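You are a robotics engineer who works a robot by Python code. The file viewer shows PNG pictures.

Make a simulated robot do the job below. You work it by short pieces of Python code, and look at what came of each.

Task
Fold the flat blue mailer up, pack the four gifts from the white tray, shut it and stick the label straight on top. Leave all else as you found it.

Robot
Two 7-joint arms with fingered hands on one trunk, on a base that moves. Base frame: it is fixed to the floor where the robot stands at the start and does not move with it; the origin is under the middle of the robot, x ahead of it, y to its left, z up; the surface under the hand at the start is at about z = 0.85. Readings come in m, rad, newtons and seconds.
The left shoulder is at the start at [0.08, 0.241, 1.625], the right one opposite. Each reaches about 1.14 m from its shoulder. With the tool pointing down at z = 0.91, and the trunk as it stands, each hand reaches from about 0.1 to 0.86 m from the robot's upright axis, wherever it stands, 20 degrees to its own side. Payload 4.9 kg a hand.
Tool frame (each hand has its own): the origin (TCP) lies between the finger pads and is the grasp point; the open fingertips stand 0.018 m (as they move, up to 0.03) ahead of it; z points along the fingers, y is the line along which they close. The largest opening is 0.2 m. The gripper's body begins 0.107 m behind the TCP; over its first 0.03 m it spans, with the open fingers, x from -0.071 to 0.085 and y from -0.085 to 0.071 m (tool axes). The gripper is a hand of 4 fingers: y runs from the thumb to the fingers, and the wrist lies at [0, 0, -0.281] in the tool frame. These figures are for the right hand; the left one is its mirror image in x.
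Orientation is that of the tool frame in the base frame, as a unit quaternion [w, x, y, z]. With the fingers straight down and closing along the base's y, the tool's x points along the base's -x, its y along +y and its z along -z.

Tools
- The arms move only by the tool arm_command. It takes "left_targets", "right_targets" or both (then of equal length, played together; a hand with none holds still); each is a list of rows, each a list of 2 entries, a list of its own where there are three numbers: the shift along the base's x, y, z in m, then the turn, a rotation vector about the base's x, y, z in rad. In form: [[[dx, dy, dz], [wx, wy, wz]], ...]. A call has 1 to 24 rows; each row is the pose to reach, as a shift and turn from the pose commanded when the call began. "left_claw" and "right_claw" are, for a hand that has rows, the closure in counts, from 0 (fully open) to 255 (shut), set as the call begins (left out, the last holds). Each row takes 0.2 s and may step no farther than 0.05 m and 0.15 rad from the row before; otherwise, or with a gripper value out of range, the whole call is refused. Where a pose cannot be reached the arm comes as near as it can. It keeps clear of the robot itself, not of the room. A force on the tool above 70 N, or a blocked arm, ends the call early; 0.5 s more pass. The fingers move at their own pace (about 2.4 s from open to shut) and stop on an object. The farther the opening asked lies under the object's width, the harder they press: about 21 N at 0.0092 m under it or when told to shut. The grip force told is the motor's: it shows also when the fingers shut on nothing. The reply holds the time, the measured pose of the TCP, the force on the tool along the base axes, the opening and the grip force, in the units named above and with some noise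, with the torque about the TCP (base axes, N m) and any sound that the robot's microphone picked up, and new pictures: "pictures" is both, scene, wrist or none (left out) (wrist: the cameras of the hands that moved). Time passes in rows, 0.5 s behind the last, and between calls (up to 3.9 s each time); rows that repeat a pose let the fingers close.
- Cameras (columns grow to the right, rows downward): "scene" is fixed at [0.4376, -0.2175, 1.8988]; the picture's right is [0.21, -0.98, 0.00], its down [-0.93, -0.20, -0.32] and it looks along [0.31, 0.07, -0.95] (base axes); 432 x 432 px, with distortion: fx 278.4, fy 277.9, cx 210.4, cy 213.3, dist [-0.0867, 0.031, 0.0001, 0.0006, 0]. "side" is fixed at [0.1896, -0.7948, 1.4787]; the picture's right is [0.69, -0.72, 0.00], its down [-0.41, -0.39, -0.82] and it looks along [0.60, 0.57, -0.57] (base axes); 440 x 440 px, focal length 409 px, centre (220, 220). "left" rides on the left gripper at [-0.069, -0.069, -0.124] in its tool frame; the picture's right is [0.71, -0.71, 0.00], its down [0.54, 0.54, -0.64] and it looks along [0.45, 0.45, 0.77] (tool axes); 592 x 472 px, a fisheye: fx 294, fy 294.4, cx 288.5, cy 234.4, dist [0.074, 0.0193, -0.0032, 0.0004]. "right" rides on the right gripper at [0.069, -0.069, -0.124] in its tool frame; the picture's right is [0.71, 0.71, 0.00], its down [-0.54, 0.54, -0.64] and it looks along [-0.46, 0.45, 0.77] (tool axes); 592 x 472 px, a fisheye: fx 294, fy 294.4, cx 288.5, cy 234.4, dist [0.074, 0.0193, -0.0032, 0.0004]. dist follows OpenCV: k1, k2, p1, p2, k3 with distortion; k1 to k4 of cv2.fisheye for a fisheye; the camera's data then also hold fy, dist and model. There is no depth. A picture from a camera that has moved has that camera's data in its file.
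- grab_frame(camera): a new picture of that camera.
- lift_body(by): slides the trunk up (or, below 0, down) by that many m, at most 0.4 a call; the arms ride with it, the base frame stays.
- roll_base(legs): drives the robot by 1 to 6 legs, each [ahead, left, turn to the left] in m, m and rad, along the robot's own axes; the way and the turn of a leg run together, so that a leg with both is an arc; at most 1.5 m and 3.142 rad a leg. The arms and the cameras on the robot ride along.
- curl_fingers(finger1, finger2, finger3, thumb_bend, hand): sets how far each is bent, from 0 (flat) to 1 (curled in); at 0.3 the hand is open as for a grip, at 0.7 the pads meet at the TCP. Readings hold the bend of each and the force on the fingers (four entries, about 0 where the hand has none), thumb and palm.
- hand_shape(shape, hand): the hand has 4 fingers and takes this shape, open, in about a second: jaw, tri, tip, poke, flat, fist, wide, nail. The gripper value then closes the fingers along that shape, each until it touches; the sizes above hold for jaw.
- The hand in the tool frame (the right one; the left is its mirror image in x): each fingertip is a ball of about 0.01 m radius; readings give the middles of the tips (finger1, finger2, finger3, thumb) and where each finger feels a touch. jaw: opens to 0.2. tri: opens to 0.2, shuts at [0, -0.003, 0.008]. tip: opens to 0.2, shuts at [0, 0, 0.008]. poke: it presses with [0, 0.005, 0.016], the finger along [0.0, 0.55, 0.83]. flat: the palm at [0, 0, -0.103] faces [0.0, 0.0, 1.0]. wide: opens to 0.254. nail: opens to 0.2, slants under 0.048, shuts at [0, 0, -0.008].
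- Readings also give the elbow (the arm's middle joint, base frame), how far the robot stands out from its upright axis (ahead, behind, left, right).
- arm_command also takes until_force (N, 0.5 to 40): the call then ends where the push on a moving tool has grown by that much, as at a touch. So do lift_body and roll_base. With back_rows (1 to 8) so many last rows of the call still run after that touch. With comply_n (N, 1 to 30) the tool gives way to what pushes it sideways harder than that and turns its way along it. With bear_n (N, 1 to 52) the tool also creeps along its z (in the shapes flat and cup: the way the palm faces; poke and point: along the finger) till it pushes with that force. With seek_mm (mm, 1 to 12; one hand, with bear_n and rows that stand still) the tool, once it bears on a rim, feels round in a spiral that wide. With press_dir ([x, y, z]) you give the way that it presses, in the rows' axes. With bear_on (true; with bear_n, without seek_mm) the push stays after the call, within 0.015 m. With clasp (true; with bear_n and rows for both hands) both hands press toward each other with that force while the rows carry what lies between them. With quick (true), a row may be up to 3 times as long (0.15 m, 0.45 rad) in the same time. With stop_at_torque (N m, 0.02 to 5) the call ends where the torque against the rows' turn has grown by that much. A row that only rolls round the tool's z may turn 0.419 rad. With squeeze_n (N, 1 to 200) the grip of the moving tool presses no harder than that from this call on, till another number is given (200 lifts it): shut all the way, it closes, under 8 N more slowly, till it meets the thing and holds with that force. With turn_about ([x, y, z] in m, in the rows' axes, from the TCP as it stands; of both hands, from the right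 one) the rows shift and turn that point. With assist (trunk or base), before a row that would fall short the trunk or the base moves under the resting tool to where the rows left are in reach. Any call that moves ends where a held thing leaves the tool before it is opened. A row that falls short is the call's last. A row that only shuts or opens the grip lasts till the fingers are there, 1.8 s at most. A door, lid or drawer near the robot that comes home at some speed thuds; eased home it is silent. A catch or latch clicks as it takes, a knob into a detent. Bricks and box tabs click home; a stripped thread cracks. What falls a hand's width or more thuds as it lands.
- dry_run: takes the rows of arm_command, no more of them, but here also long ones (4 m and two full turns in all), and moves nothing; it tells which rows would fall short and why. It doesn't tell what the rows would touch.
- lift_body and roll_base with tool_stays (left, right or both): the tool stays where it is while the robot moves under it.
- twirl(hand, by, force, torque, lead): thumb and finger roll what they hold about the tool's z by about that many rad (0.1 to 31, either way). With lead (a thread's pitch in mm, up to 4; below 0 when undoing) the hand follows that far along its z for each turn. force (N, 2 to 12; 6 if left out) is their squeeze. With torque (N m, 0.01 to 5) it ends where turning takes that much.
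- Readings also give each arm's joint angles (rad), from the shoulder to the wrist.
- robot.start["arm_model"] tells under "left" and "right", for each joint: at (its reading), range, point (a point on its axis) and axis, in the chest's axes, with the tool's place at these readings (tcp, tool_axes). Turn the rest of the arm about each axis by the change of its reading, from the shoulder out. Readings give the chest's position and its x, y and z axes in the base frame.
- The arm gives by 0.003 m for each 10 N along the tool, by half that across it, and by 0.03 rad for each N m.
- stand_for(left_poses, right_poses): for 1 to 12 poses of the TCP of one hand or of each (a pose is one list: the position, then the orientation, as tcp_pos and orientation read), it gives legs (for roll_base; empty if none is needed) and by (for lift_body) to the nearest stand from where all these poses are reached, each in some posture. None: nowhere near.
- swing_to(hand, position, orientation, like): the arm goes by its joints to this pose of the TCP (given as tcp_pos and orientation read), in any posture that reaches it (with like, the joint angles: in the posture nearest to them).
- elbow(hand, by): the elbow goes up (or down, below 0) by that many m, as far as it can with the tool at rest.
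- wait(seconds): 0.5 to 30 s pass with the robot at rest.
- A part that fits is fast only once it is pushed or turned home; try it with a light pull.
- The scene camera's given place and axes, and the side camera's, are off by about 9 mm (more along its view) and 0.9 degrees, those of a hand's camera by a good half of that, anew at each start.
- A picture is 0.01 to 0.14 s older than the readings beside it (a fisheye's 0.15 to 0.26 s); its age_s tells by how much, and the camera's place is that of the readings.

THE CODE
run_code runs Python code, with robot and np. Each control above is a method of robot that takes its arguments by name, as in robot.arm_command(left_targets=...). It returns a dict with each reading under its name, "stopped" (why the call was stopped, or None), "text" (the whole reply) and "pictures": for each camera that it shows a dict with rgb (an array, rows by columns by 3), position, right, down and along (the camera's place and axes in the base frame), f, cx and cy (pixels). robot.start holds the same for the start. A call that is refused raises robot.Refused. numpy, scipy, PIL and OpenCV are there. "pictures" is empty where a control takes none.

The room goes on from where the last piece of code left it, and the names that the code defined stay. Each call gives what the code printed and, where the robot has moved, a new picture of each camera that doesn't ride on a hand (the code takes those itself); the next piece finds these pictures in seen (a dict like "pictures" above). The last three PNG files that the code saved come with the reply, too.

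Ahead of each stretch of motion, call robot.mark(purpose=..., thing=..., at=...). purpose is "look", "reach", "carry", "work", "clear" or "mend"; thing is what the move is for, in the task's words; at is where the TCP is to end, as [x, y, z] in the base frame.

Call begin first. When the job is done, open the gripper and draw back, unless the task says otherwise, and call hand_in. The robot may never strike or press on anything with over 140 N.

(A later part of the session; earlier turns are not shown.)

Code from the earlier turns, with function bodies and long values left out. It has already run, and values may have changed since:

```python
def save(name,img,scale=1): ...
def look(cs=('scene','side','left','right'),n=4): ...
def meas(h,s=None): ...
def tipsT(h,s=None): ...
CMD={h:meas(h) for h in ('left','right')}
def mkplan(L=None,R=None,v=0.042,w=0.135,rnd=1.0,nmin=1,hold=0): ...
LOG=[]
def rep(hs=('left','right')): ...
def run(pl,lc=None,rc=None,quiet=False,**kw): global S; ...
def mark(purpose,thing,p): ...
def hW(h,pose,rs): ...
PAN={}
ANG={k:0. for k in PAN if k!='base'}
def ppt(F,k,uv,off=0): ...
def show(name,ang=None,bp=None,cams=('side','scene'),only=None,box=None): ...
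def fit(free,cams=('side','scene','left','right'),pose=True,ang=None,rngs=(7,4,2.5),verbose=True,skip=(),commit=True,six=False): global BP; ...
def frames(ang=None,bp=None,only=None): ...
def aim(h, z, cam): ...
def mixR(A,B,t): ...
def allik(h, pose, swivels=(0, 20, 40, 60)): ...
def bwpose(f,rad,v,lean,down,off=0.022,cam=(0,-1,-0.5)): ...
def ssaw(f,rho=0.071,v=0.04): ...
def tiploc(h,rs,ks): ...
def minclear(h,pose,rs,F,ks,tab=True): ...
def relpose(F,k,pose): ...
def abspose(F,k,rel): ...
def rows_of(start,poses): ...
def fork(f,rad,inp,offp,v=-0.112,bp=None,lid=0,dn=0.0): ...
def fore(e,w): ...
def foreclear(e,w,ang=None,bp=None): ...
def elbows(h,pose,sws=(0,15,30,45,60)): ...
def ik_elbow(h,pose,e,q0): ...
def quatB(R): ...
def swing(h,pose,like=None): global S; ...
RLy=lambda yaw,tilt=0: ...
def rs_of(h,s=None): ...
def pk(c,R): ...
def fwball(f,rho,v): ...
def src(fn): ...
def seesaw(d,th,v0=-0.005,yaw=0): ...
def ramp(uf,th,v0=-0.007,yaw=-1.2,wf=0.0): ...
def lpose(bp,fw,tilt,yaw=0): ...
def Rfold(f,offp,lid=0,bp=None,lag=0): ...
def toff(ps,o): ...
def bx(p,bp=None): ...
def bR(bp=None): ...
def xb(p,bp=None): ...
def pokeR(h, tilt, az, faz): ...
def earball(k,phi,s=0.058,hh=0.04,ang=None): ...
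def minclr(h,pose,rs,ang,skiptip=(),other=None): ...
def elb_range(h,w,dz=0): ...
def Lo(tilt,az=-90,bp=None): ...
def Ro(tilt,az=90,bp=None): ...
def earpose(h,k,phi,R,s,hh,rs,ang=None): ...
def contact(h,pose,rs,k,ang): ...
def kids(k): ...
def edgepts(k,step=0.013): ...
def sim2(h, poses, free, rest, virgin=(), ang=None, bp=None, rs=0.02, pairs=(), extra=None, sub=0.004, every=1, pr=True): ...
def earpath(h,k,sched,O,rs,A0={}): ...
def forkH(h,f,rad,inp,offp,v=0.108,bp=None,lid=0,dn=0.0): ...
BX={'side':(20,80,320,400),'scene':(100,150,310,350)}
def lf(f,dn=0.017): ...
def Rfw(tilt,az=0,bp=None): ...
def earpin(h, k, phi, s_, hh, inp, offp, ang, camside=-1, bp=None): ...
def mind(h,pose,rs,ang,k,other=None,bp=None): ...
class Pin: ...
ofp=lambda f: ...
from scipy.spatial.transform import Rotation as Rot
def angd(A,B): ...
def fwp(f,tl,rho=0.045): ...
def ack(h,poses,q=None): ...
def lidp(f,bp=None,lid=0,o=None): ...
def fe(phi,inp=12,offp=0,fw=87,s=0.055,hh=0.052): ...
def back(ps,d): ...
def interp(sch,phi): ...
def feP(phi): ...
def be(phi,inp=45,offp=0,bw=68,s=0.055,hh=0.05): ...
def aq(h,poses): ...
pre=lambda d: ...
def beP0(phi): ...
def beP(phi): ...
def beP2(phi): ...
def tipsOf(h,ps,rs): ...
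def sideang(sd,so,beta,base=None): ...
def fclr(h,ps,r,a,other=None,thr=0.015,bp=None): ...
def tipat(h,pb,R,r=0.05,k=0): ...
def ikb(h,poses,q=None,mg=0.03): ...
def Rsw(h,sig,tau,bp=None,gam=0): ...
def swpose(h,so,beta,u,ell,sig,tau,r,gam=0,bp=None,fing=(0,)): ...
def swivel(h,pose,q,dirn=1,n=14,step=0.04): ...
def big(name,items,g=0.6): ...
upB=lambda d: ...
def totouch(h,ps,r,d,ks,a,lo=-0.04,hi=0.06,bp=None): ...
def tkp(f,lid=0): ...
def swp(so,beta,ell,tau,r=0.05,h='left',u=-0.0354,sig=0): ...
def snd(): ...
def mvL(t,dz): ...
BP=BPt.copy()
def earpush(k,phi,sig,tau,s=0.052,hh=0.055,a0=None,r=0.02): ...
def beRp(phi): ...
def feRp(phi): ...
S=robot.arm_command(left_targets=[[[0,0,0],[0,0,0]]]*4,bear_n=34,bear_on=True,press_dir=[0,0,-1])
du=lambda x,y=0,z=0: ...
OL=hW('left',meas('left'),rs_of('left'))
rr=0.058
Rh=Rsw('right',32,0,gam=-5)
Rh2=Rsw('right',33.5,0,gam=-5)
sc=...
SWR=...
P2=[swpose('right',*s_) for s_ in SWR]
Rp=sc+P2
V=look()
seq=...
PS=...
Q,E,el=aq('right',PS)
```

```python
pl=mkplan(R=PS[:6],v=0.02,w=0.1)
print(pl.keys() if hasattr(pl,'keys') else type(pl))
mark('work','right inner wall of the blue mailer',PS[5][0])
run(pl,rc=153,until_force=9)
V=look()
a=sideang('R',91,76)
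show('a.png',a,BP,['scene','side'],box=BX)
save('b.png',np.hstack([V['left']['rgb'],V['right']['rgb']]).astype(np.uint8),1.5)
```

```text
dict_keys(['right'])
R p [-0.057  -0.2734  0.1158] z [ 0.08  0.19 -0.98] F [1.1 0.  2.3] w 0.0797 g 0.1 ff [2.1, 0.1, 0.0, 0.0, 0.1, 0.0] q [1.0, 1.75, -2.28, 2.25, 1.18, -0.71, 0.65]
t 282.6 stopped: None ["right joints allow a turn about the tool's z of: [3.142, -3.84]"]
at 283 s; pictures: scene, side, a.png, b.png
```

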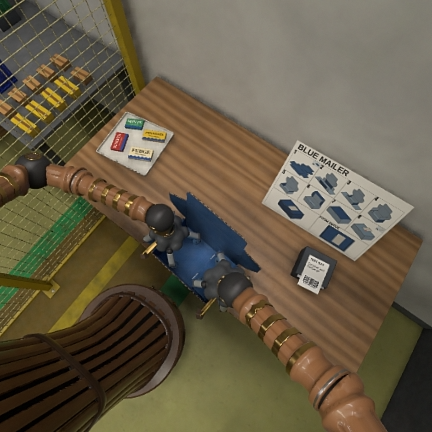

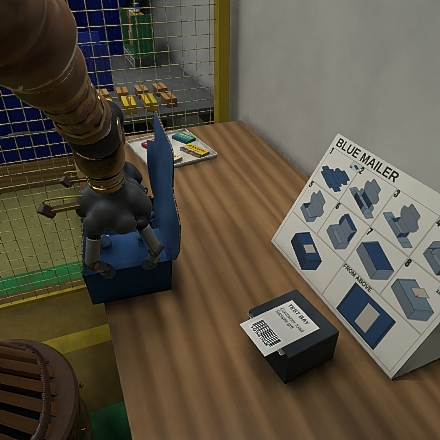

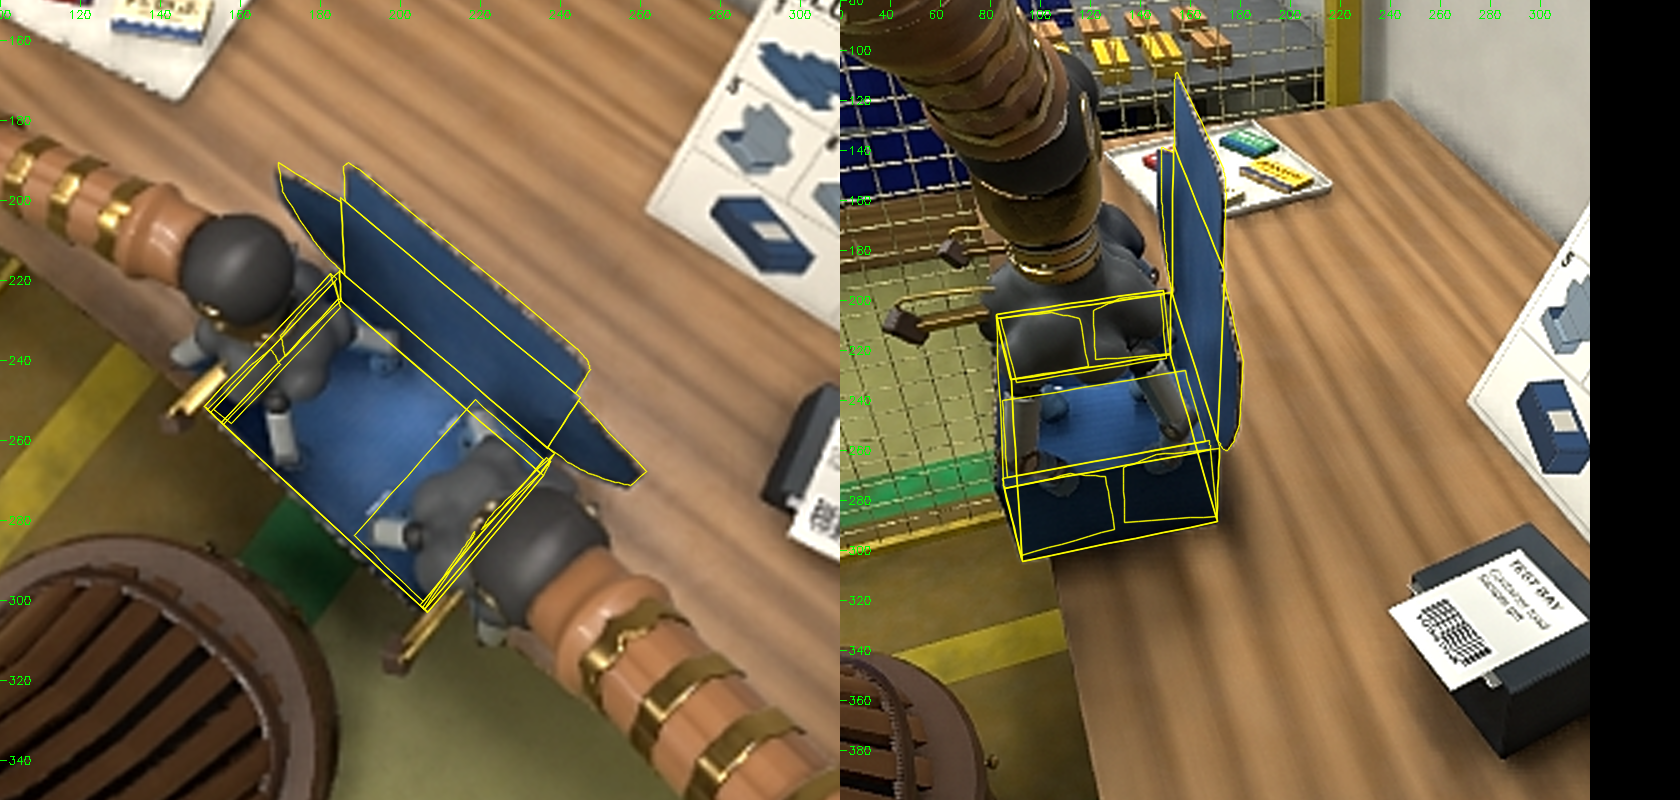

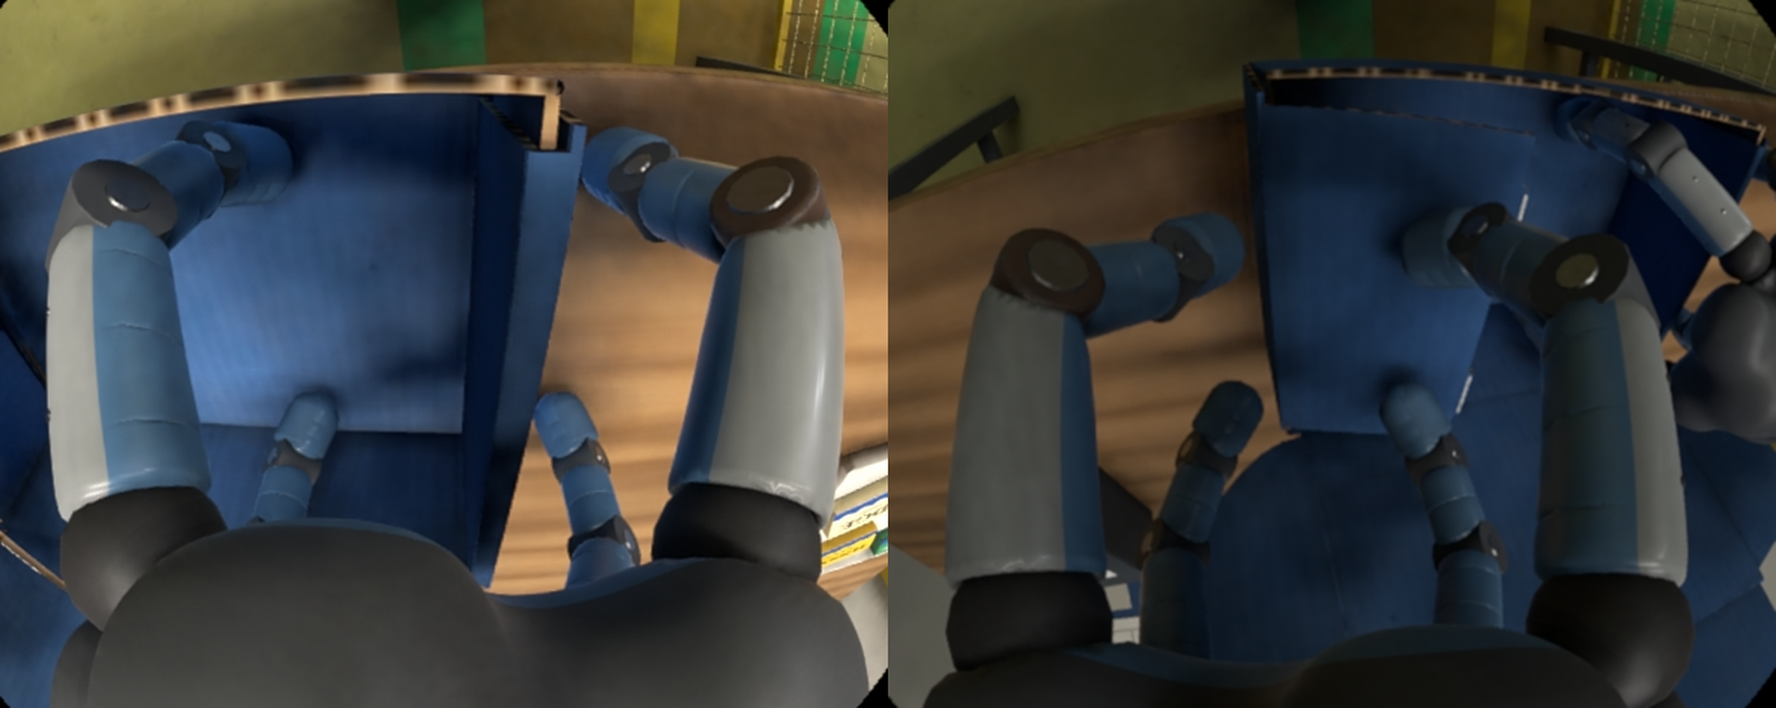

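```python
Rv=Rsw('right',0,0)
pl=mkplan(R=PS[6:],v=0.012,w=0.08)
mark('work','right inner wall of the blue mailer',PS[-1][0])
run(pl,until_force=9)
V=look()
a=sideang('R',90,102)
show('a.png',a,BP,['right','side'],box=BX)
print(np.round([xb(t) for t in tipsT('right')],4))
```

```text
R p [-0.0582 -0.2743  0.0985] z [-0.    0.02 -1.  ] F [1.2 0.9 4.3] w 0.0801 g 0.0 ff [2.5, 1.9, 0.0, 0.1, 0.0, 0.0] q [0.86, 1.74, -2.3, 2.19, 1.26, -0.87, 0.69]
t 283.9 stopped: None ["right joints allow a turn about the tool's z of: [2.967, -3.84]"]
[[-0.0359 -0.0787  0.0916]
 [ 0.0353 -0.0793  0.0907]
 [ 0.035  -0.1487  0.0896]
 [-0.0363 -0.1492  0.09  ]]
at 284 s; pictures: scene, side, a.png
```

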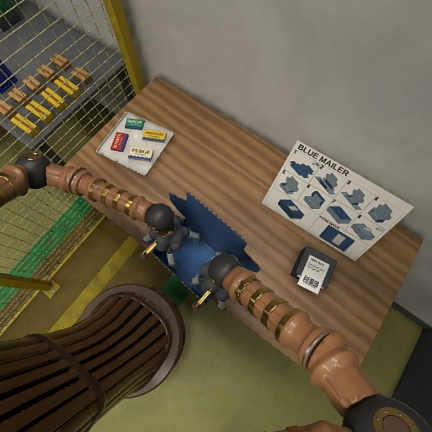

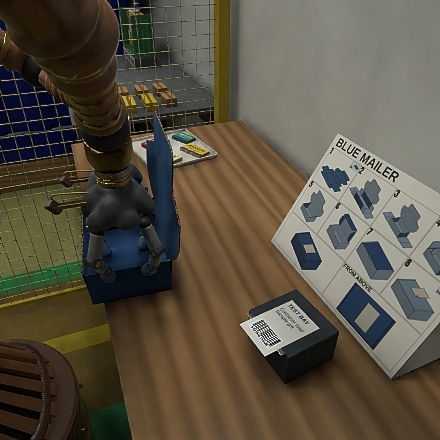

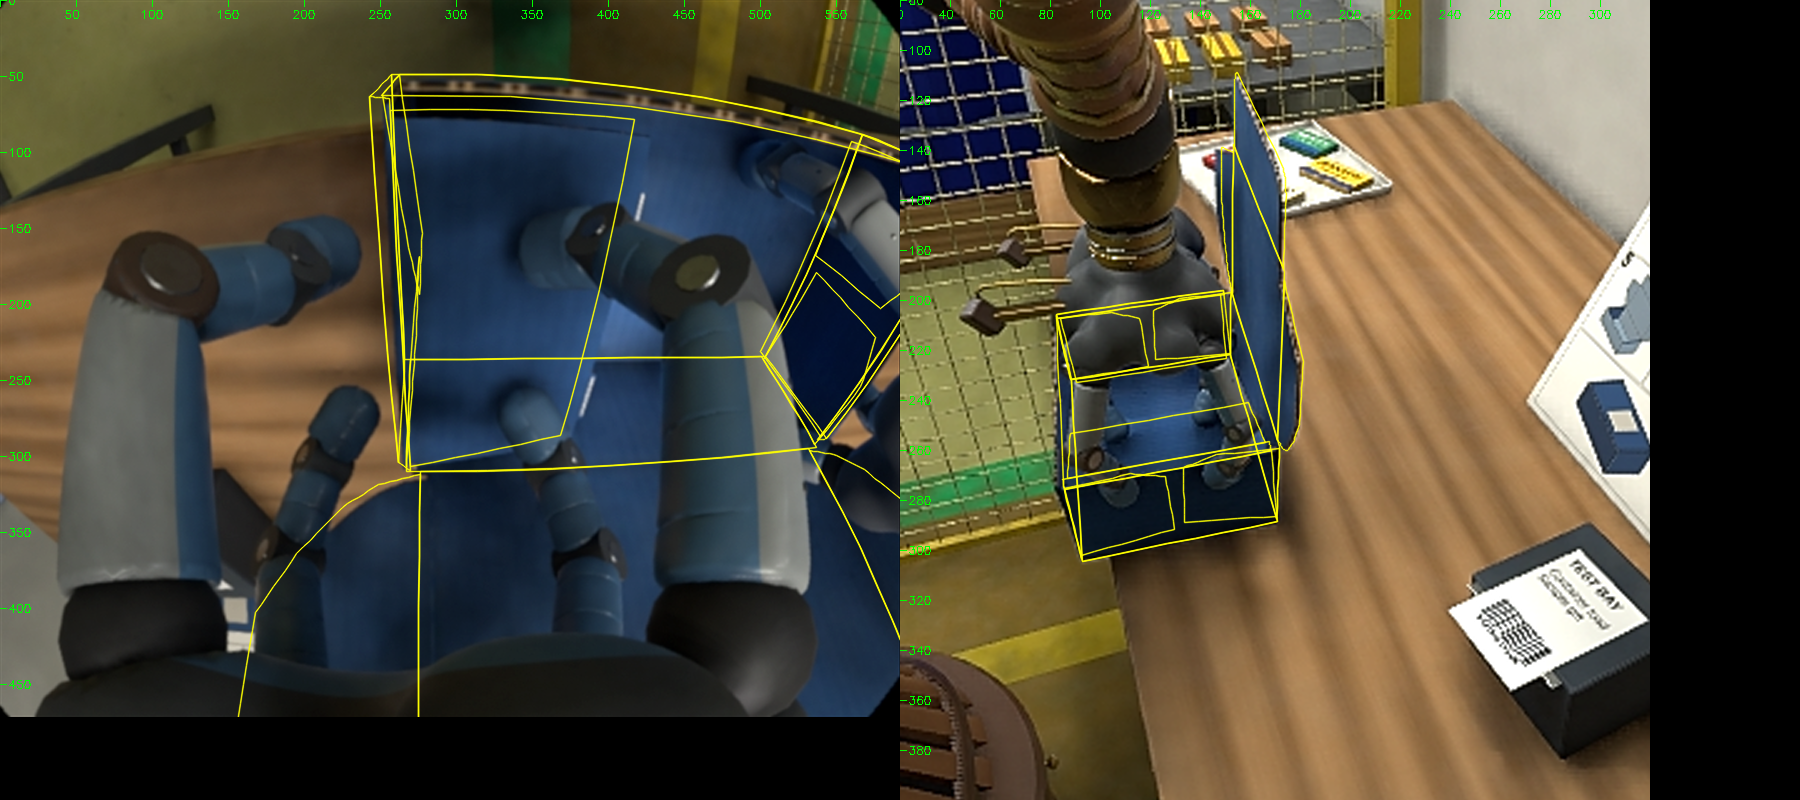

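```python
P1=[(bx([0,-0.1165,0.092]),Rv),(bx([0,-0.118,0.080]),Rv),(bx([0,-0.118,0.054]),Rv)]
pl=mkplan(R=P1,v=0.008,w=0.08)
mark('work','right inner wall of the blue mailer',P1[-1][0])
run(pl,rc=175,until_force=10)
V=look()
a=sideang('R',90,150)
show('a.png',a,BP,['right','side'],box=BX)
print(np.round([xb(t) for t in tipsT('right')],4))
```

```text
R p [-0.0593 -0.279   0.0543] z [-0.    0.01 -1.  ] F [-0.6  0.5  2.4] w 0.0625 g 0.0 ff [1.9, 0.3, 0.0, 0.0, 0.0, 0.0] q [0.88, 1.61, -2.31, 2.13, 1.17, -0.93, 0.67]
t 286.1 stopped: None ["right joints allow a turn about the tool's z of: [3.142, -3.84]"]
[[-0.0289 -0.0888  0.0469]
 [ 0.0285 -0.09    0.0457]
 [ 0.0272 -0.1468  0.0459]
 [-0.0308 -0.1476  0.0466]]
at 286 s; pictures: scene, side, a.png
```

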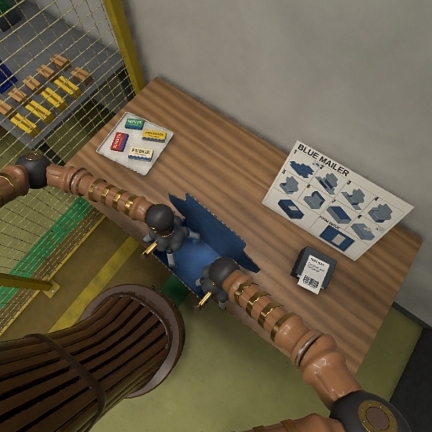

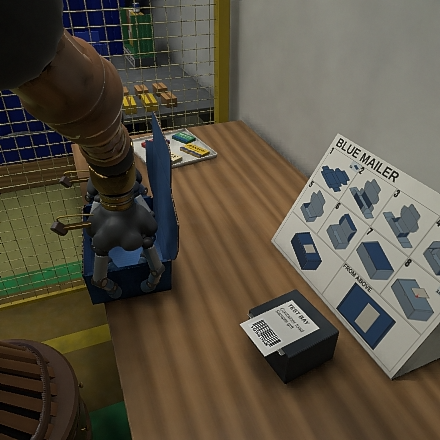

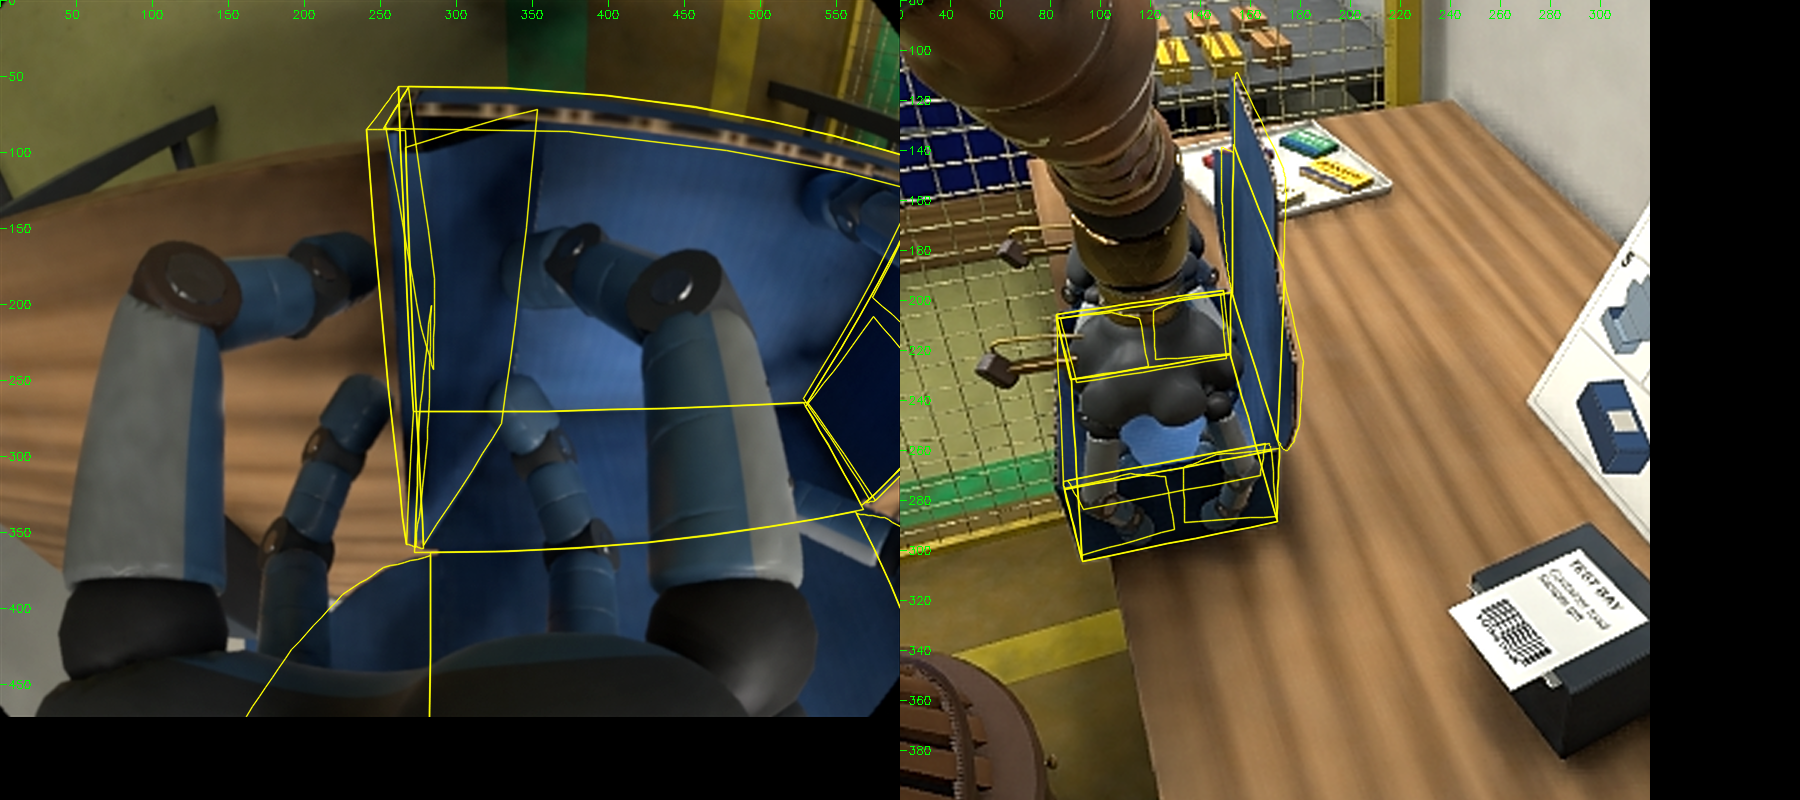

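```python
P2=[(bx([0,-0.1195,0.040]),Rv),(bx([0,-0.121,0.0275]),Rv)]
pl=mkplan(R=P2,v=0.009,w=0.08)
mark('work','right inner wall of the blue mailer',P2[-1][0])
run(pl,rc=192,until_force=12)
print(snd())
if not S['stopped']:
    P3=[(bx([0,-0.127,0.0275]),Rv)]
    pl=mkplan(R=P3,v=0.0008,w=0.08,nmin=8,hold=3)
    mark('work','right inner wall of the blue mailer',P3[-1][0])
    run(pl,rc=255,squeeze_n=200)
    print(snd())
V=look()
a=sideang('R',90,180)
show('a.png',a,BP,['right','side'],box=BX)
print(np.round([xb(t) for t in tipsT('right')],4))
```

```text
R p [-0.0576 -0.2774  0.0297] z [-0.    0.01 -1.  ] F [0.6 3.5 7.2] w 0.0522 g 8.1 ff [5.2, 5.5, 3.3, 0.0, 1.9, 0.0] q [0.91, 1.52, -2.3, 2.08, 1.12, -0.97, 0.64]
t 287.6 stopped: None ["right joints allow a turn about the tool's z of: [3.316, -3.84]"]
SOUND: []
None
R p [-0.0575 -0.2861  0.0264] z [-0.01  0.01 -1.  ] F [ 2.3  4.1 -0.9] w 0.0379 g 20.9 ff [7.6, 8.3, 6.4, 0.1, 4.5, 0.0] q [0.92, 1.53, -2.31, 2.08, 1.12, -0.97, 0.64]
t 290.3 stopped: None ["right joints allow a turn about the tool's z of: [3.316, -3.84]"]
SOUND: []
None
[[-0.0073 -0.1121  0.0252]
 [ 0.0095 -0.1128  0.0246]
 [ 0.0093 -0.1363  0.0266]
 [-0.0089 -0.1374  0.0251]]
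at 290 s; pictures: scene, side, a.png
```

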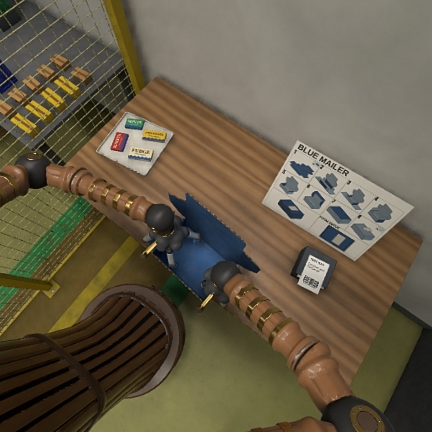

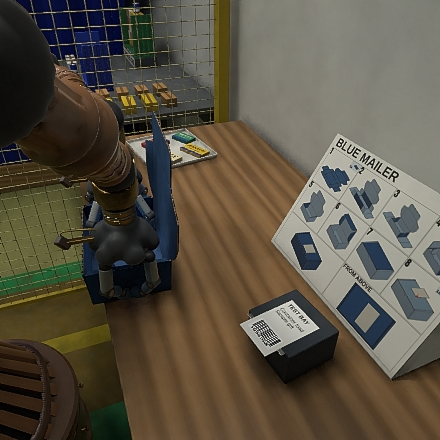

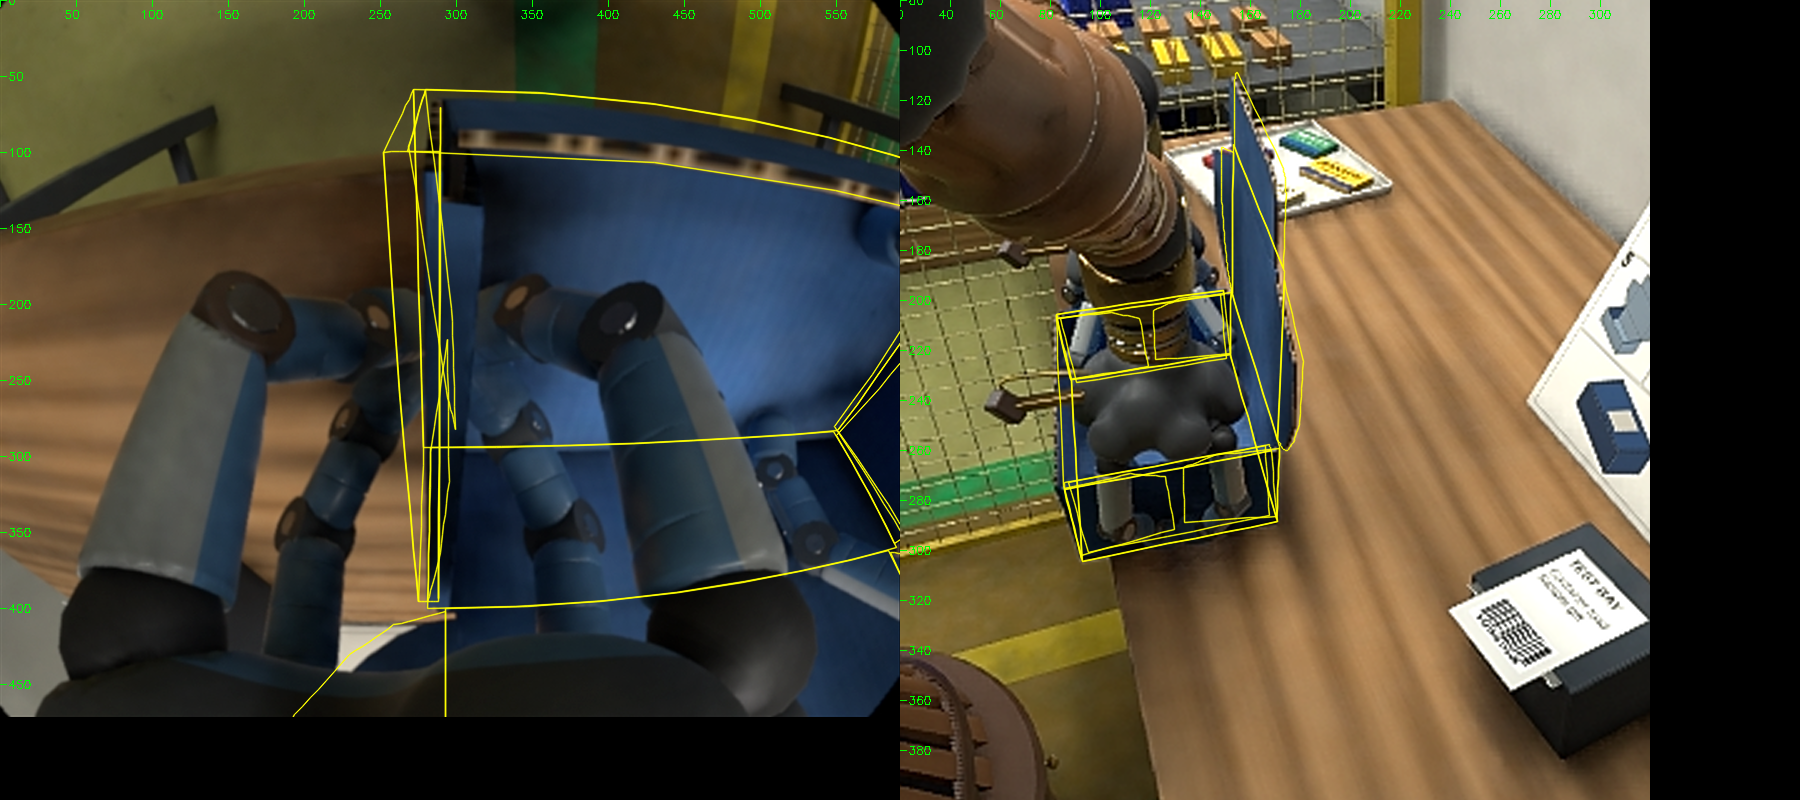

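```python
mark('work','right inner wall of the blue mailer',bx([0,-0.127,0.024]))
S=robot.arm_command(right_targets=[[[0,0,0],[0,0,0]]]*6,bear_n=30,press_dir=[0,0,-1]); LOG.append(S)
rep(); snd()
V=look()
a=sideang('R',90,180)
show('a.png',a,BP,['right','side'],box=BX)
print(np.round([xb(t) for t in tipsT('right')],4))
```

```text
L p [-0.0369 -0.0486  0.0211] z [-0.   -0.03 -1.  ] F [ 0.5 -2.4 34. ] w 0.1406 g 0.0 ff [19.1, 11.9, 4.0, 0.0, 0.0, 0.0] q [0.52, 0.92, -1.76, 1.83, 0.9, -1.55, 0.47]
R p [-0.0589 -0.2858  0.0161] z [-0.  0. -1.] F [ 0.7  1.9 19.3] w 0.0388 g 20.9 ff [14.7, 15.5, 11.8, 0.0, 11.1, 0.0] q [0.92, 1.51, -2.32, 2.06, 1.1, -0.96, 0.63]
t 292.0 stopped: None ["right joints allow a turn about the tool's z of: [3.491, -3.84]", 'heard: click, click']
SOUND: ['heard: click, click']
[[-0.0094 -0.1126  0.0156]
 [ 0.0069 -0.112   0.0159]
 [ 0.006  -0.137   0.0167]
 [-0.0108 -0.1357  0.0161]]
at 292 s; pictures: scene, side, a.png
```

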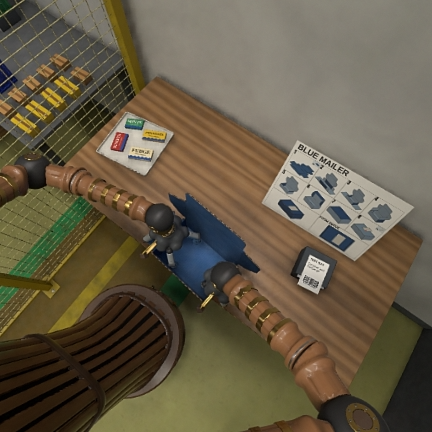

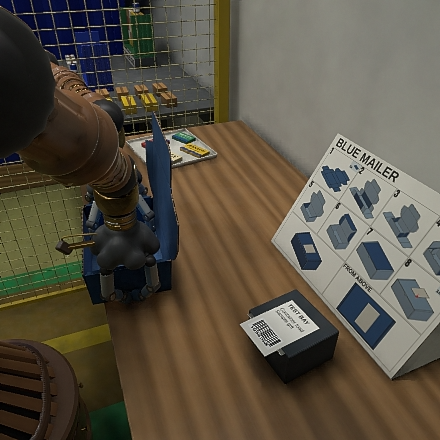

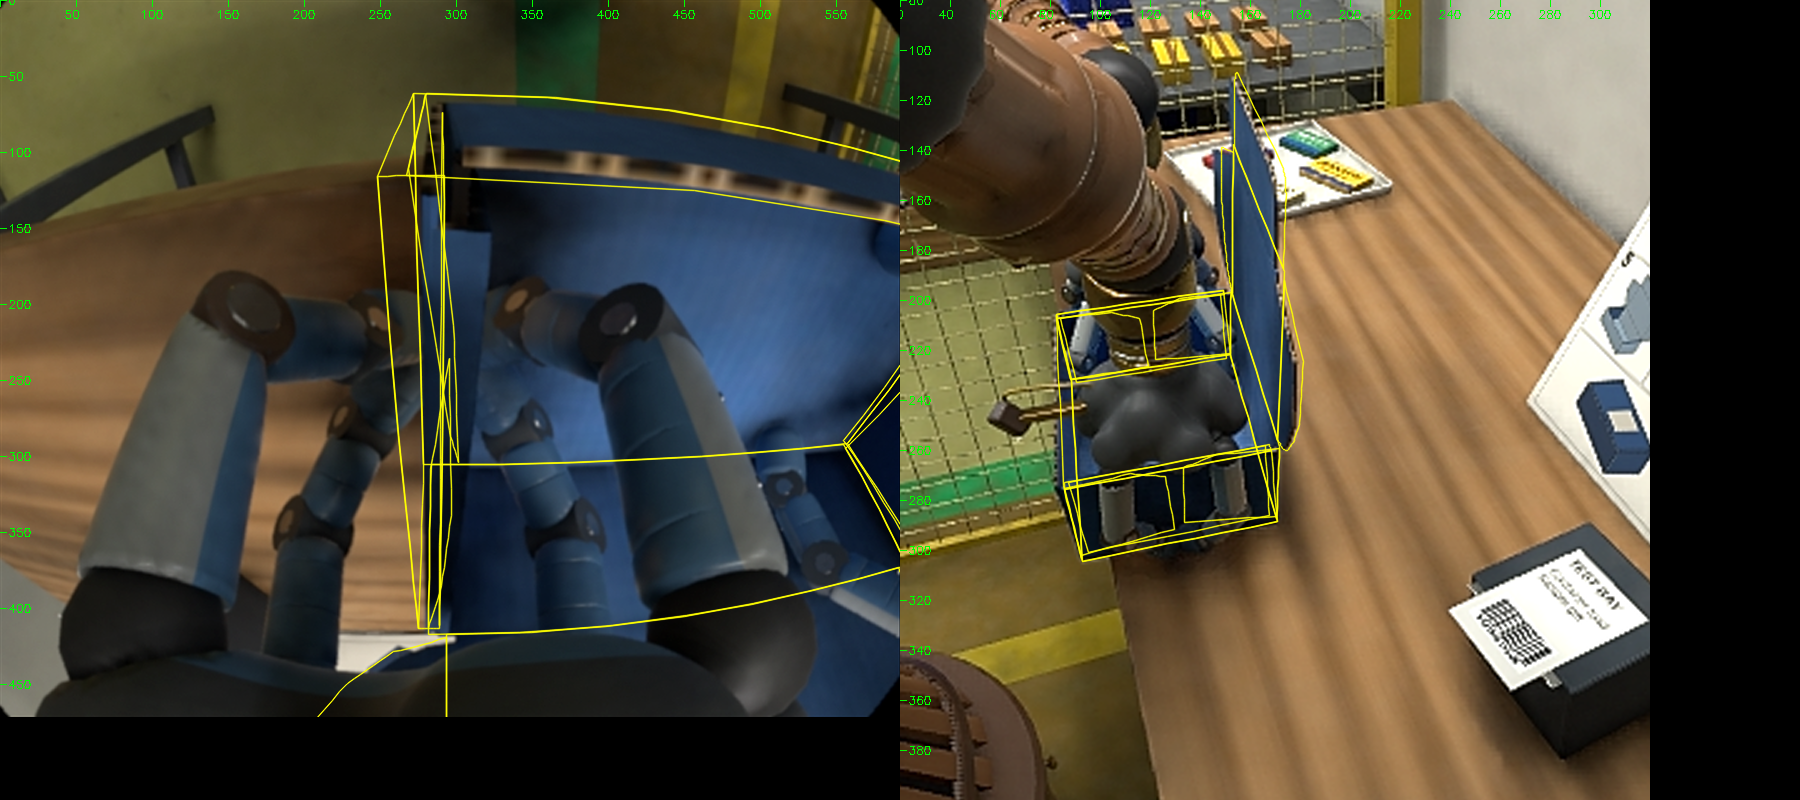

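```python
ANG.update(dict(soR=90,ssR=90,siR=90,feR=90,beR=90,fw=90,bw=88))
for k in ['lid','lfL','tk','bw']: print(k,PAN[k])
F=frames(ANG,BP); print(type(F['lfL']), F['lfL'])
print(np.round(ppt(F,'lfL',(0.30,0.16)),4), np.round(xb(ppt(F,'lfL',(0.30,0.16))),4))
W_=hW('left',(np.zeros(3),np.eye(3)),[0.016]*4)
print(type(W_))
try:
    for k,v in W_.items(): print(k,np.round(v,3) if not isinstance(v,tuple) else [np.round(x,3) for x in v])
except Exception as e:
    print(e); print(len(W_)); 
    for x in W_: print(x if len(str(x))<1500 else str(x)[:1500])
print(np.round(Rsw('left',0,0,bp=np.array([0,0,0])),3)); print(np.round(Rsw('right',0,0,bp=np.array([0,0,0])),3))
print(np.round(aim('left',np.array([0,0,-1.]),np.array([-1.,0,0])),3))
```

```text
lid ('bw', (np.float64(0.16261398636901853), 0), (1, 0), [(np.float64(0.16261398636901853), np.float64(-0.12014608752348814)), (np.float64(0.16261398636901853), np.float64(0.12014608752348814)), (np.float64(0.32345315172615496), np.float64(0.12014608752348814)), (np.float64(0.32345315172615496), np.float64(-0.12014608752348814))])
lfL ('lid', (0, np.float64(0.12014608752348814)), (0, 1), [(0.164, np.float64(0.12014608752348814)), (0.17, 0.141), (0.183, 0.158), (0.208, 0.177), (0.237, np.float64(0.19192813932883593)), (0.291, np.float64(0.19192813932883593)), (0.316, np.float64(0.12014608752348814))])
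tk ('lid', (np.float64(0.32345315172615496), 0), (1, 0), [(np.float64(0.32345315172615496), np.float64(-0.11557426543380495)), (np.float64(0.32345315172615496), np.float64(0.11557426543380495)), (0.383, np.float64(0.11557426543380495)), (0.394, 0.111), (np.float64(0.3987955913512444), 0.1), (np.float64(0.3987955913512444), -0.1), (0.394, -0.111), (0.383, np.float64(-0.11557426543380495))])
bw ('base', (np.float64(0.08186009354502749), 0), (1, 0), [(np.float64(0.08186009354502749), np.float64(-0.1273336326633041)), (np.float64(0.08186009354502749), np.float64(0.1273336326633041)), (np.float64(0.16261398636901853), np.float64(0.1273336326633041)), (np.float64(0.16261398636901853), np.float64(-0.1273336326633041))])
<class 'tuple'> (array([[ 0.03479268,  0.07818098, -0.99633187],
       [-0.00272848,  0.99693918,  0.07813336],
       [ 0.99939083,  0.        ,  0.0348995 ]]), array([ 0.02973762, -0.16688239, -0.08031023]))
[ 0.0527 -0.0082  0.2195] [0.0895 0.16   0.2195]
<class 'numpy.ndarray'>
'numpy.ndarray' object has no attribute 'items'
82
[-0.05    0.     -0.118   0.0145  0.    ]
[-0.05131481  0.         -0.10640741  0.01441667  0.        ]
[-0.05262963  0.         -0.09481481  0.01433333  0.        ]
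[-0.05394444  0.         -0.08322222  0.01425     0.        ]
[-0.05525926  0.         -0.07162963  0.01416667  0.        ]
[-0.05657407  0.         -0.06003704  0.01408333  0.        ]
[-0.05788889  0.         -0.04844444  0.014       0.        ]
[-0.05788889  0.         -0.04844444  0.0125      1.        ]
[-0.05230556  0.         -0.04113889  0.01225     1.        ]
[-0.04672222  0.         -0.03383333  0.012       1.        ]
[-0.04113889  0.         -0.02652778  0.01175     1.        ]
[-0.03555556  0.         -0.01922222  0.0115      1.        ]
[-0.03555556  0.         -0.01922222  0.012       2.        ]
[-0.03066667  0.         -0.01241667  0.012       2.        ]
[-0.02577778  0.         -0.00561111  0.012       2.        ]
[-2.08888889e-02  0.00000000e+00  1.19444444e-03  1.20000000e-02
  2.00000000e+00]
[-0.016  0.     0.008  0.012  2.   ]
[ 0.      0.05   -0.118   0.0145  3.    ]
[ 0.          0.05131481 -0.10640741  0.01441667  3.        ]
[ 0.          0.05262963 -0.09481481  0.01433333  3.        ]
[ 0.          0.05394444 -0.08322222  0.01425     3.        ]
[ 0.          0.05525926 -0.07162963  0.01416667  3.        ]
[ 0.          0.05657407 -0.06003704  0.01408333  3.        ]
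[ 0.          0.05788889 -0.04844444  0.014       3.        ]
[ 0.          0.05788889 -0.04844444  0.0125      4.        ]
[ 0.          0.05230556 -0.04113889  0.01225     4.        ]
[ 0.          0.04672222 -0.03383333  0.012       4.        ]
[ 0.          0.04113889 -0.02652778  0.01175     4.        ]
[ 0.          0.03555556 -0.01922222  0.0115      4.        ]
[ 0.          0.03555556 -0.01922222  0.012       5.        ]
[ 0.          0.03066667 -0.01241667  0.012       5.        ]
[ 0.          0.02577778 -0.00561111  0.012       5.        ]
[0.00000000e+00 2.08888889e-02 1.19444444e-03 1.20000000e-02
 5.00000000e+00]
[0.    0.016 0.008 0.012 5.   ]
[ 0.05    0.     -0.118   0.0145  6.    ]
[ 0.05131481  0.         -0.10640741  0.01441667  6.        ]
[ 0.05262963  0.         -0.09481481  0.01433333  6.        ]
[ 0.05394444  0.         -0.08322222  0.01425     6.        ]
[ 0.05525926  0.         -0.07162963  0.01416667  6.        ]
[ 0.05657407  0.         -0.06003704  0.01408333  6.        ]
[ 0.05788889  0.         -0.04844444  0.014       6.        ]
[ 0.05788889  0.         -0.04844444  0.0125      7.        ]
[ 0.05230556  0.         -0.04113889  0.01225     7.        ]
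[ 0.04672222  0.         -0.03383333  0.012       7.        ]
[ 0.04113889  0.         -0.02652778  0.01175     7.        ]
[ 0.03555556  0.         -0.01922222  0.0115      7.        ]
[ 0.03555556  0.         -0.01922222  0.012       8.        ]
[ 0.03066667  0.         -0.01241667  0.012       8.        ]
[ 2.57777778e-02  0.00000000e+00 -5.61111111e-03  1.20000000e-02
  8.00000000e+00]
[2.08888889e-02 0.00000000e+00 1.19444444e-03 1.20000000e-02
 8.00000000e+00]
[0.016 0.    0.008 0.012 8.   ]
[ 0.     -0.05   -0.118   0.0145  9.    ]
[ 0.         -0.05131481 -0.10640741  0.01441667  9.        ]
[ 0.         -0.05262963 -0.09481481  0.01433333  9.        ]
[ 0.         -0.05394444 -0.08322222  0.01425     9.        ]
[ 0.         -0.05525926 -0.07162963  0.01416667  9.        ]
[ 0.         -0.05657407 -0.06003704  0.01408333  9.        ]
[ 0.         -0.05788889 -0.04844444  0.014       9.        ]
[ 0.         -0.05788889 -0.04844444  0.0125     10.        ]
[ 0.         -0.05230556 -0.04113889  0.01225    10.        ]
[ 0.         -0.04672222 -0.03383333  0.012      10.        ]
[ 0.         -0.04113889 -0.02652778  0.01175    10.        ]
[ 0.         -0.03555556 -0.01922222  0.0115     10.        ]
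[ 0.         -0.03555556 -0.01922222  0.012      11.        ]
[ 0.         -0.03066667 -0.01241667  0.012      11.        ]
[ 0.00000000e+00 -2.57777778e-02 -5.61111111e-03  1.20000000e-02
  1.10000000e+01]
[ 0.00000000e+00 -2.08888889e-02  1.19444444e-03  1.20000000e-02
  1.10000000e+01]
[ 0.0e+00 -1.6e-02  8.0e-03  1.2e-02  1.1e+01]
[ 0.04   0.    -0.137  0.03  12.   ]
[ 0.     0.04  -0.137  0.03  12.   ]
[-0.04   0.    -0.137  0.03  12.   ]
[ 0.    -0.04  -0.137  0.03  12.   ]
[ 0.028  0.028 -0.137  0.03  12.   ]
[ 0.028 -0.028 -0.137  0.03  12.   ]
[-0.028  0.028 -0.137  0.03  12.   ]
[-0.028 -0.028 -0.137  0.03  12.   ]
[ 0.     0.    -0.165  0.05  12.   ]
[ 0.    0.   -0.21  0.04 13.  ]
[ 0.     0.    -0.245  0.04  13.   ]
[ 0.     0.    -0.281  0.052 13.   ]
[-0.072 -0.072 -0.13   0.017 14.   ]
[-6.0e-02 -6.0e-02 -1.5e-01  1.0e-02  1.4e+01]
[[ 0.707  0.707  0.   ]
 [ 0.707 -0.707  0.   ]
 [ 0.     0.    -1.   ]]
[[-0.707  0.707  0.   ]
 [ 0.707  0.707  0.   ]
 [ 0.     0.    -1.   ]]
[[ 0.707  0.707  0.   ]
 [ 0.707 -0.707  0.   ]
 [ 0.    -0.    -1.   ]]
at 292 s; pictures: none, as the robot has not moved
```

```python
H0=0.16261398636901853; V0=0.12014608752348814; T0=0.32345315172615496
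def angs(lid=0,lf=0,tk=0,bw=90):
    a=dict(ANG); a.update(lid=lid,lfL=lf,lfR=lf,tk=tk,bw=bw,fw=90); return a
def flappose(h,lam,phi,dl,s=0.118,d=0.045,bp=None,camo='out',lag=0,zt=0.008,bw=90):
    bp=BP if bp is None else bp
    sg=1 if h=='left' else -1; k='lfL' if sg>0 else 'lfR'
    F=frames(angs(lam,phi,bw=bw),bp); Rk=F[k][0]
    es=Rk[:,0]; ed=sg*Rk[:,1]; en=Rk[:,2]
    P=ppt(F,k,(H0+s,sg*(V0+d)))
    z=-(np.sin(np.radians(dl))*es+np.cos(np.radians(dl))*ed)
    pl_=np.cross(z,en); pl_*=np.sign(pl_@ed)
    c={'out':-en,'in':en,'dn':pl_,'up':-pl_}[camo]
    R=aim(h,z,c)
    if lag: R=Rot.from_rotvec(pl_*np.radians(lag)*sg).as_matrix()@R
    return (P-zt*R[:,2],R)
def lerp(A,B,n): return [(A[0]+(B[0]-A[0])*t,mixR(A[1],B[1],t)) for t in np.linspace(0,1,n+1)[1:]]
bpc=np.array([0.03,-0.04,0.])
for camo in ['out','dn','up']:
  for h in ['left','right']:
    sg=1 if h=='left' else -1
    ps=[flappose(h,0,p,62,bp=bpc,camo=camo) for p in np.linspace(0,92,9)]+[flappose(h,l,92,62+0.12*l,bp=bpc,camo=camo) for l in np.linspace(6,48,8)]
    cur=meas(h); mid=(cur[0]+np.array([0,sg*0.08,0.2]),cur[1])
    pre=lerp(cur,mid,5)+lerp(mid,ps[0],14)
    Q,E,el=aq(h,pre+ps); n=len(pre)
    print(camo,h,'maxE',np.round(max(E),4), 'rot from now',round(angd(cur[1],ps[0][1])))
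    for i in (0,4,8,12,16): print('   ',np.round(ps[i][0],3),np.round(ps[i][1][:,2],2),np.round(Q[n+i],2),np.round(el[n+i],2),round(E[n+i],4))
    print('   ',fclr(h,ps[0],0.016,angs(0,0),bp=bpc),fclr(h,ps[8],0.016,angs(0,92),bp=bpc),fclr(h,ps[16],0.016,angs(48,92),bp=bpc))
```

```text
out left maxE 0.0533 rot from now 175
    [0.112 0.129 0.207] [-0.   -0.47 -0.88] [ 0.93  1.24 -1.61  1.75  1.59 -1.25 -3.  ] [-0.2   0.53  0.46] 0.0529
    [0.077 0.114 0.207] [ 0.34 -0.33 -0.88] [ 1.05  1.17 -1.69  2.13  1.02 -1.22 -2.03] [-0.25  0.55  0.42] 0.0
    [0.063 0.078 0.207] [ 0.47  0.02 -0.88] [ 0.8   0.99 -1.63  2.21  0.58 -1.73 -1.1 ] [-0.2   0.46  0.36] 0.0
    [0.017 0.078 0.177] [ 0.76  0.01 -0.65] [ 0.96  0.95 -2.07  2.37 -0.04 -1.63 -0.91] [-0.26  0.48  0.33] 0.0
    [-0.013  0.078  0.13 ] [ 0.94  0.01 -0.34] [ 0.99  0.92 -2.46  2.24 -0.69 -1.58 -0.63] [-0.28  0.48  0.31] 0.0
    {'f1:lfL': -2, 'f2:lfL': -2, 'f3:lfL': -2, 'th:lfL': -2} {'f1:lfL': -2, 'f2:lfL': -2, 'f3:lfL': -2, 'th:lfL': -2} {'f1:lfL': -2, 'f2:lfL': -2, 'f3:tk': 12, 'f3:lfL': -2, 'th:lfL': -2}
out right maxE 0.4105 rot from now 176
    [ 0.112 -0.209  0.207] [-0.    0.47 -0.88] [ 0.79  1.86 -2.23  1.77  2.4  -0.61  2.72] [-0.14 -0.55  0.71] 0.0
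    [ 0.077 -0.194  0.207] [ 0.34  0.33 -0.88] [ 0.47  2.16 -2.57  2.17  2.86  0.21  3.  ] [-0.12 -0.42  0.83] 0.1143
    [ 0.063 -0.158  0.207] [ 0.47 -0.02 -0.88] [ 0.34  2.09 -2.46  2.54  2.86  1.12  3.  ] [-0.09 -0.37  0.8 ] 0.4105
    [ 0.017 -0.158  0.177] [ 0.76 -0.01 -0.65] [ 1.03  1.02 -2.12  2.43  2.86  1.61  2.29] [-0.25 -0.57  0.35] 0.1018
    [-0.013 -0.158  0.13 ] [ 0.94 -0.01 -0.34] [ 1.21  0.88 -2.51  2.26  2.38  1.48  2.43] [-0.33 -0.56  0.29] 0.0
    {'f1:lfR': -2, 'f2:lfR': -2, 'f3:lfR': -2, 'th:lfR': -2} {'f1:lfR': -2, 'f2:lfR': -2, 'f3:lfR': -2, 'th:lfR': -2} {'f1:lfR': -2, 'f2:lfR': -2, 'f3:tk': 12, 'f3:lfR': -2, 'th:lfR': -2}
dn left maxE 0.0002 rot from now 88
    [0.112 0.129 0.207] [-0.   -0.47 -0.88] [ 0.93  1.14 -1.52  1.75  1.51 -1.36 -1.61] [-0.21  0.52  0.42] 0.0
    [0.077 0.114 0.207] [ 0.34 -0.33 -0.88] [ 1.06  1.02 -1.61  2.13  0.97 -1.35 -0.55] [-0.27  0.53  0.37] 0.0
    [0.063 0.078 0.207] [ 0.47  0.02 -0.88] [ 0.81  0.86 -1.56  2.21  0.49 -1.8   0.34] [-0.22  0.43  0.31] 0.0
    [0.017 0.078 0.177] [ 0.76  0.01 -0.65] [ 1.04  0.83 -2.05  2.37 -0.1  -1.62  0.51] [-0.3   0.47  0.29] 0.0
    [-0.013  0.078  0.13 ] [ 0.94  0.01 -0.34] [ 1.12  0.84 -2.47  2.24 -0.74 -1.5   0.84] [-0.33  0.48  0.28] 0.0
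    {'f1:lfL': -2, 'f2:lfL': -2, 'f3:lfL': -2, 'th:lfL': -2} {'f1:lfL': -2, 'f2:lfL': -2, 'f3:lfL': -2, 'th:lfL': -2} {'f1:lfL': -2, 'f2:tk': 12, 'f2:lfL': -2, 'f3:lfL': -2, 'th:lfL': -2}
dn right maxE 0.0002 rot from now 97
    [ 0.112 -0.209  0.207] [-0.    0.47 -0.88] [ 0.96  1.53 -1.87  1.77  1.86 -0.95 -1.69] [-0.18 -0.61  0.57] 0.0
    [ 0.077 -0.194  0.207] [ 0.34  0.33 -0.88] [ 1.02  1.6  -1.97  2.15  1.11 -0.79 -0.23] [-0.2  -0.63  0.6 ] 0.0
    [ 0.063 -0.158  0.207] [ 0.47 -0.02 -0.88] [ 0.82  1.38 -1.85  2.24  0.76 -1.46  0.78] [-0.15 -0.56  0.51] 0.0
    [ 0.017 -0.158  0.177] [ 0.76 -0.01 -0.65] [ 0.85  1.27 -2.19  2.4   0.07 -1.59  1.03] [-0.17 -0.56  0.45] 0.0
    [-0.013 -0.158  0.13 ] [ 0.94 -0.01 -0.34] [ 0.79  1.13 -2.53  2.26 -0.56 -1.76  1.22] [-0.18 -0.53  0.38] 0.0
    {'f1:lfR': -2, 'f2:lfR': -2, 'f3:lfR': -2, 'th:lfR': -2} {'f1:lfR': -2, 'f2:lfR': -2, 'f3:lfR': -2, 'th:lfR': -2} {'f1:lfR': -2, 'f2:tk': 12, 'f2:lfR': -2, 'f3:lfR': -2, 'th:lfR': -2}
up left maxE 0.0002 rot from now 98
    [0.112 0.129 0.207] [-0.   -0.47 -0.88] [ 0.86  0.85 -1.2   1.75  1.27 -1.67  1.47] [-0.23  0.45  0.32] 0.0
    [0.077 0.114 0.207] [ 0.34 -0.33 -0.88] [ 0.99  0.61 -1.29  2.13  0.77 -1.69  2.3 ] [-0.31  0.41  0.24] 0.0
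    [0.063 0.078 0.207] [ 0.47  0.02 -0.88] [ 0.64  0.41 -1.15  2.21  0.13 -1.95  3.  ] [-0.31  0.3   0.2 ] 0.0002
    [0.017 0.078 0.177] [ 0.76  0.01 -0.65] [ 0.79 -0.43 -1.01  2.37 -0.38 -1.24  2.33] [-0.57  0.07  0.19] 0.0001
    [-0.013  0.078  0.13 ] [ 0.94  0.01 -0.34] [ 0.5  -0.68 -0.6   2.24 -0.26 -0.42  2.28] [-0.69  0.07  0.23] 0.0
    {'f1:lfL': -2, 'f2:lfL': -2, 'f3:lfL': -2, 'th:lfL': -2} {'f1:lfL': -2, 'f2:lfL': -2, 'f3:lfL': -2, 'th:lfL': -2} {'f1:lfL': -2, 'f2:lfL': -2, 'f3:lfL': -2, 'th:tk': 12, 'th:lfL': -2}
up right maxE 0.1818 rot from now 89
    [ 0.112 -0.209  0.207] [-0.    0.47 -0.88] [ 0.91  1.66 -2.    1.77  2.03 -0.81  1.38] [-0.17 -0.59  0.63] 0.0
    [ 0.077 -0.194  0.207] [ 0.34  0.33 -0.88] [ 0.96  1.72 -2.05  2.15  1.1  -0.67  3.  ] [-0.19 -0.61  0.65] 0.0002
    [ 0.063 -0.158  0.207] [ 0.47 -0.02 -0.88] [ 0.79  0.43 -1.23  2.24  0.16 -1.95  3.  ] [-0.31 -0.38  0.2 ] 0.0002
    [ 0.017 -0.158  0.177] [ 0.76 -0.01 -0.65] [ 1.82  0.34 -2.36  2.4  -0.27 -1.46  3.  ] [-0.47 -0.4   0.17] 0.0006
    [-0.013 -0.158  0.13 ] [ 0.94 -0.01 -0.34] [ 1.87  0.56 -2.57  2.28 -0.84 -1.06  3.  ] [-0.51 -0.47  0.2 ] 0.1818
    {'f1:lfR': -2, 'f2:lfR': -2, 'f3:lfR': -2, 'th:lfR': -2} {'f1:lfR': -2, 'f2:lfR': -2, 'f3:lfR': -2, 'th:lfR': -2} {'f1:lfR': -2, 'f2:lfR': -2, 'f3:lfR': -2, 'th:tk': 12, 'th:lfR': -2}
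at 292 s; pictures: none, as the robot has not moved
```

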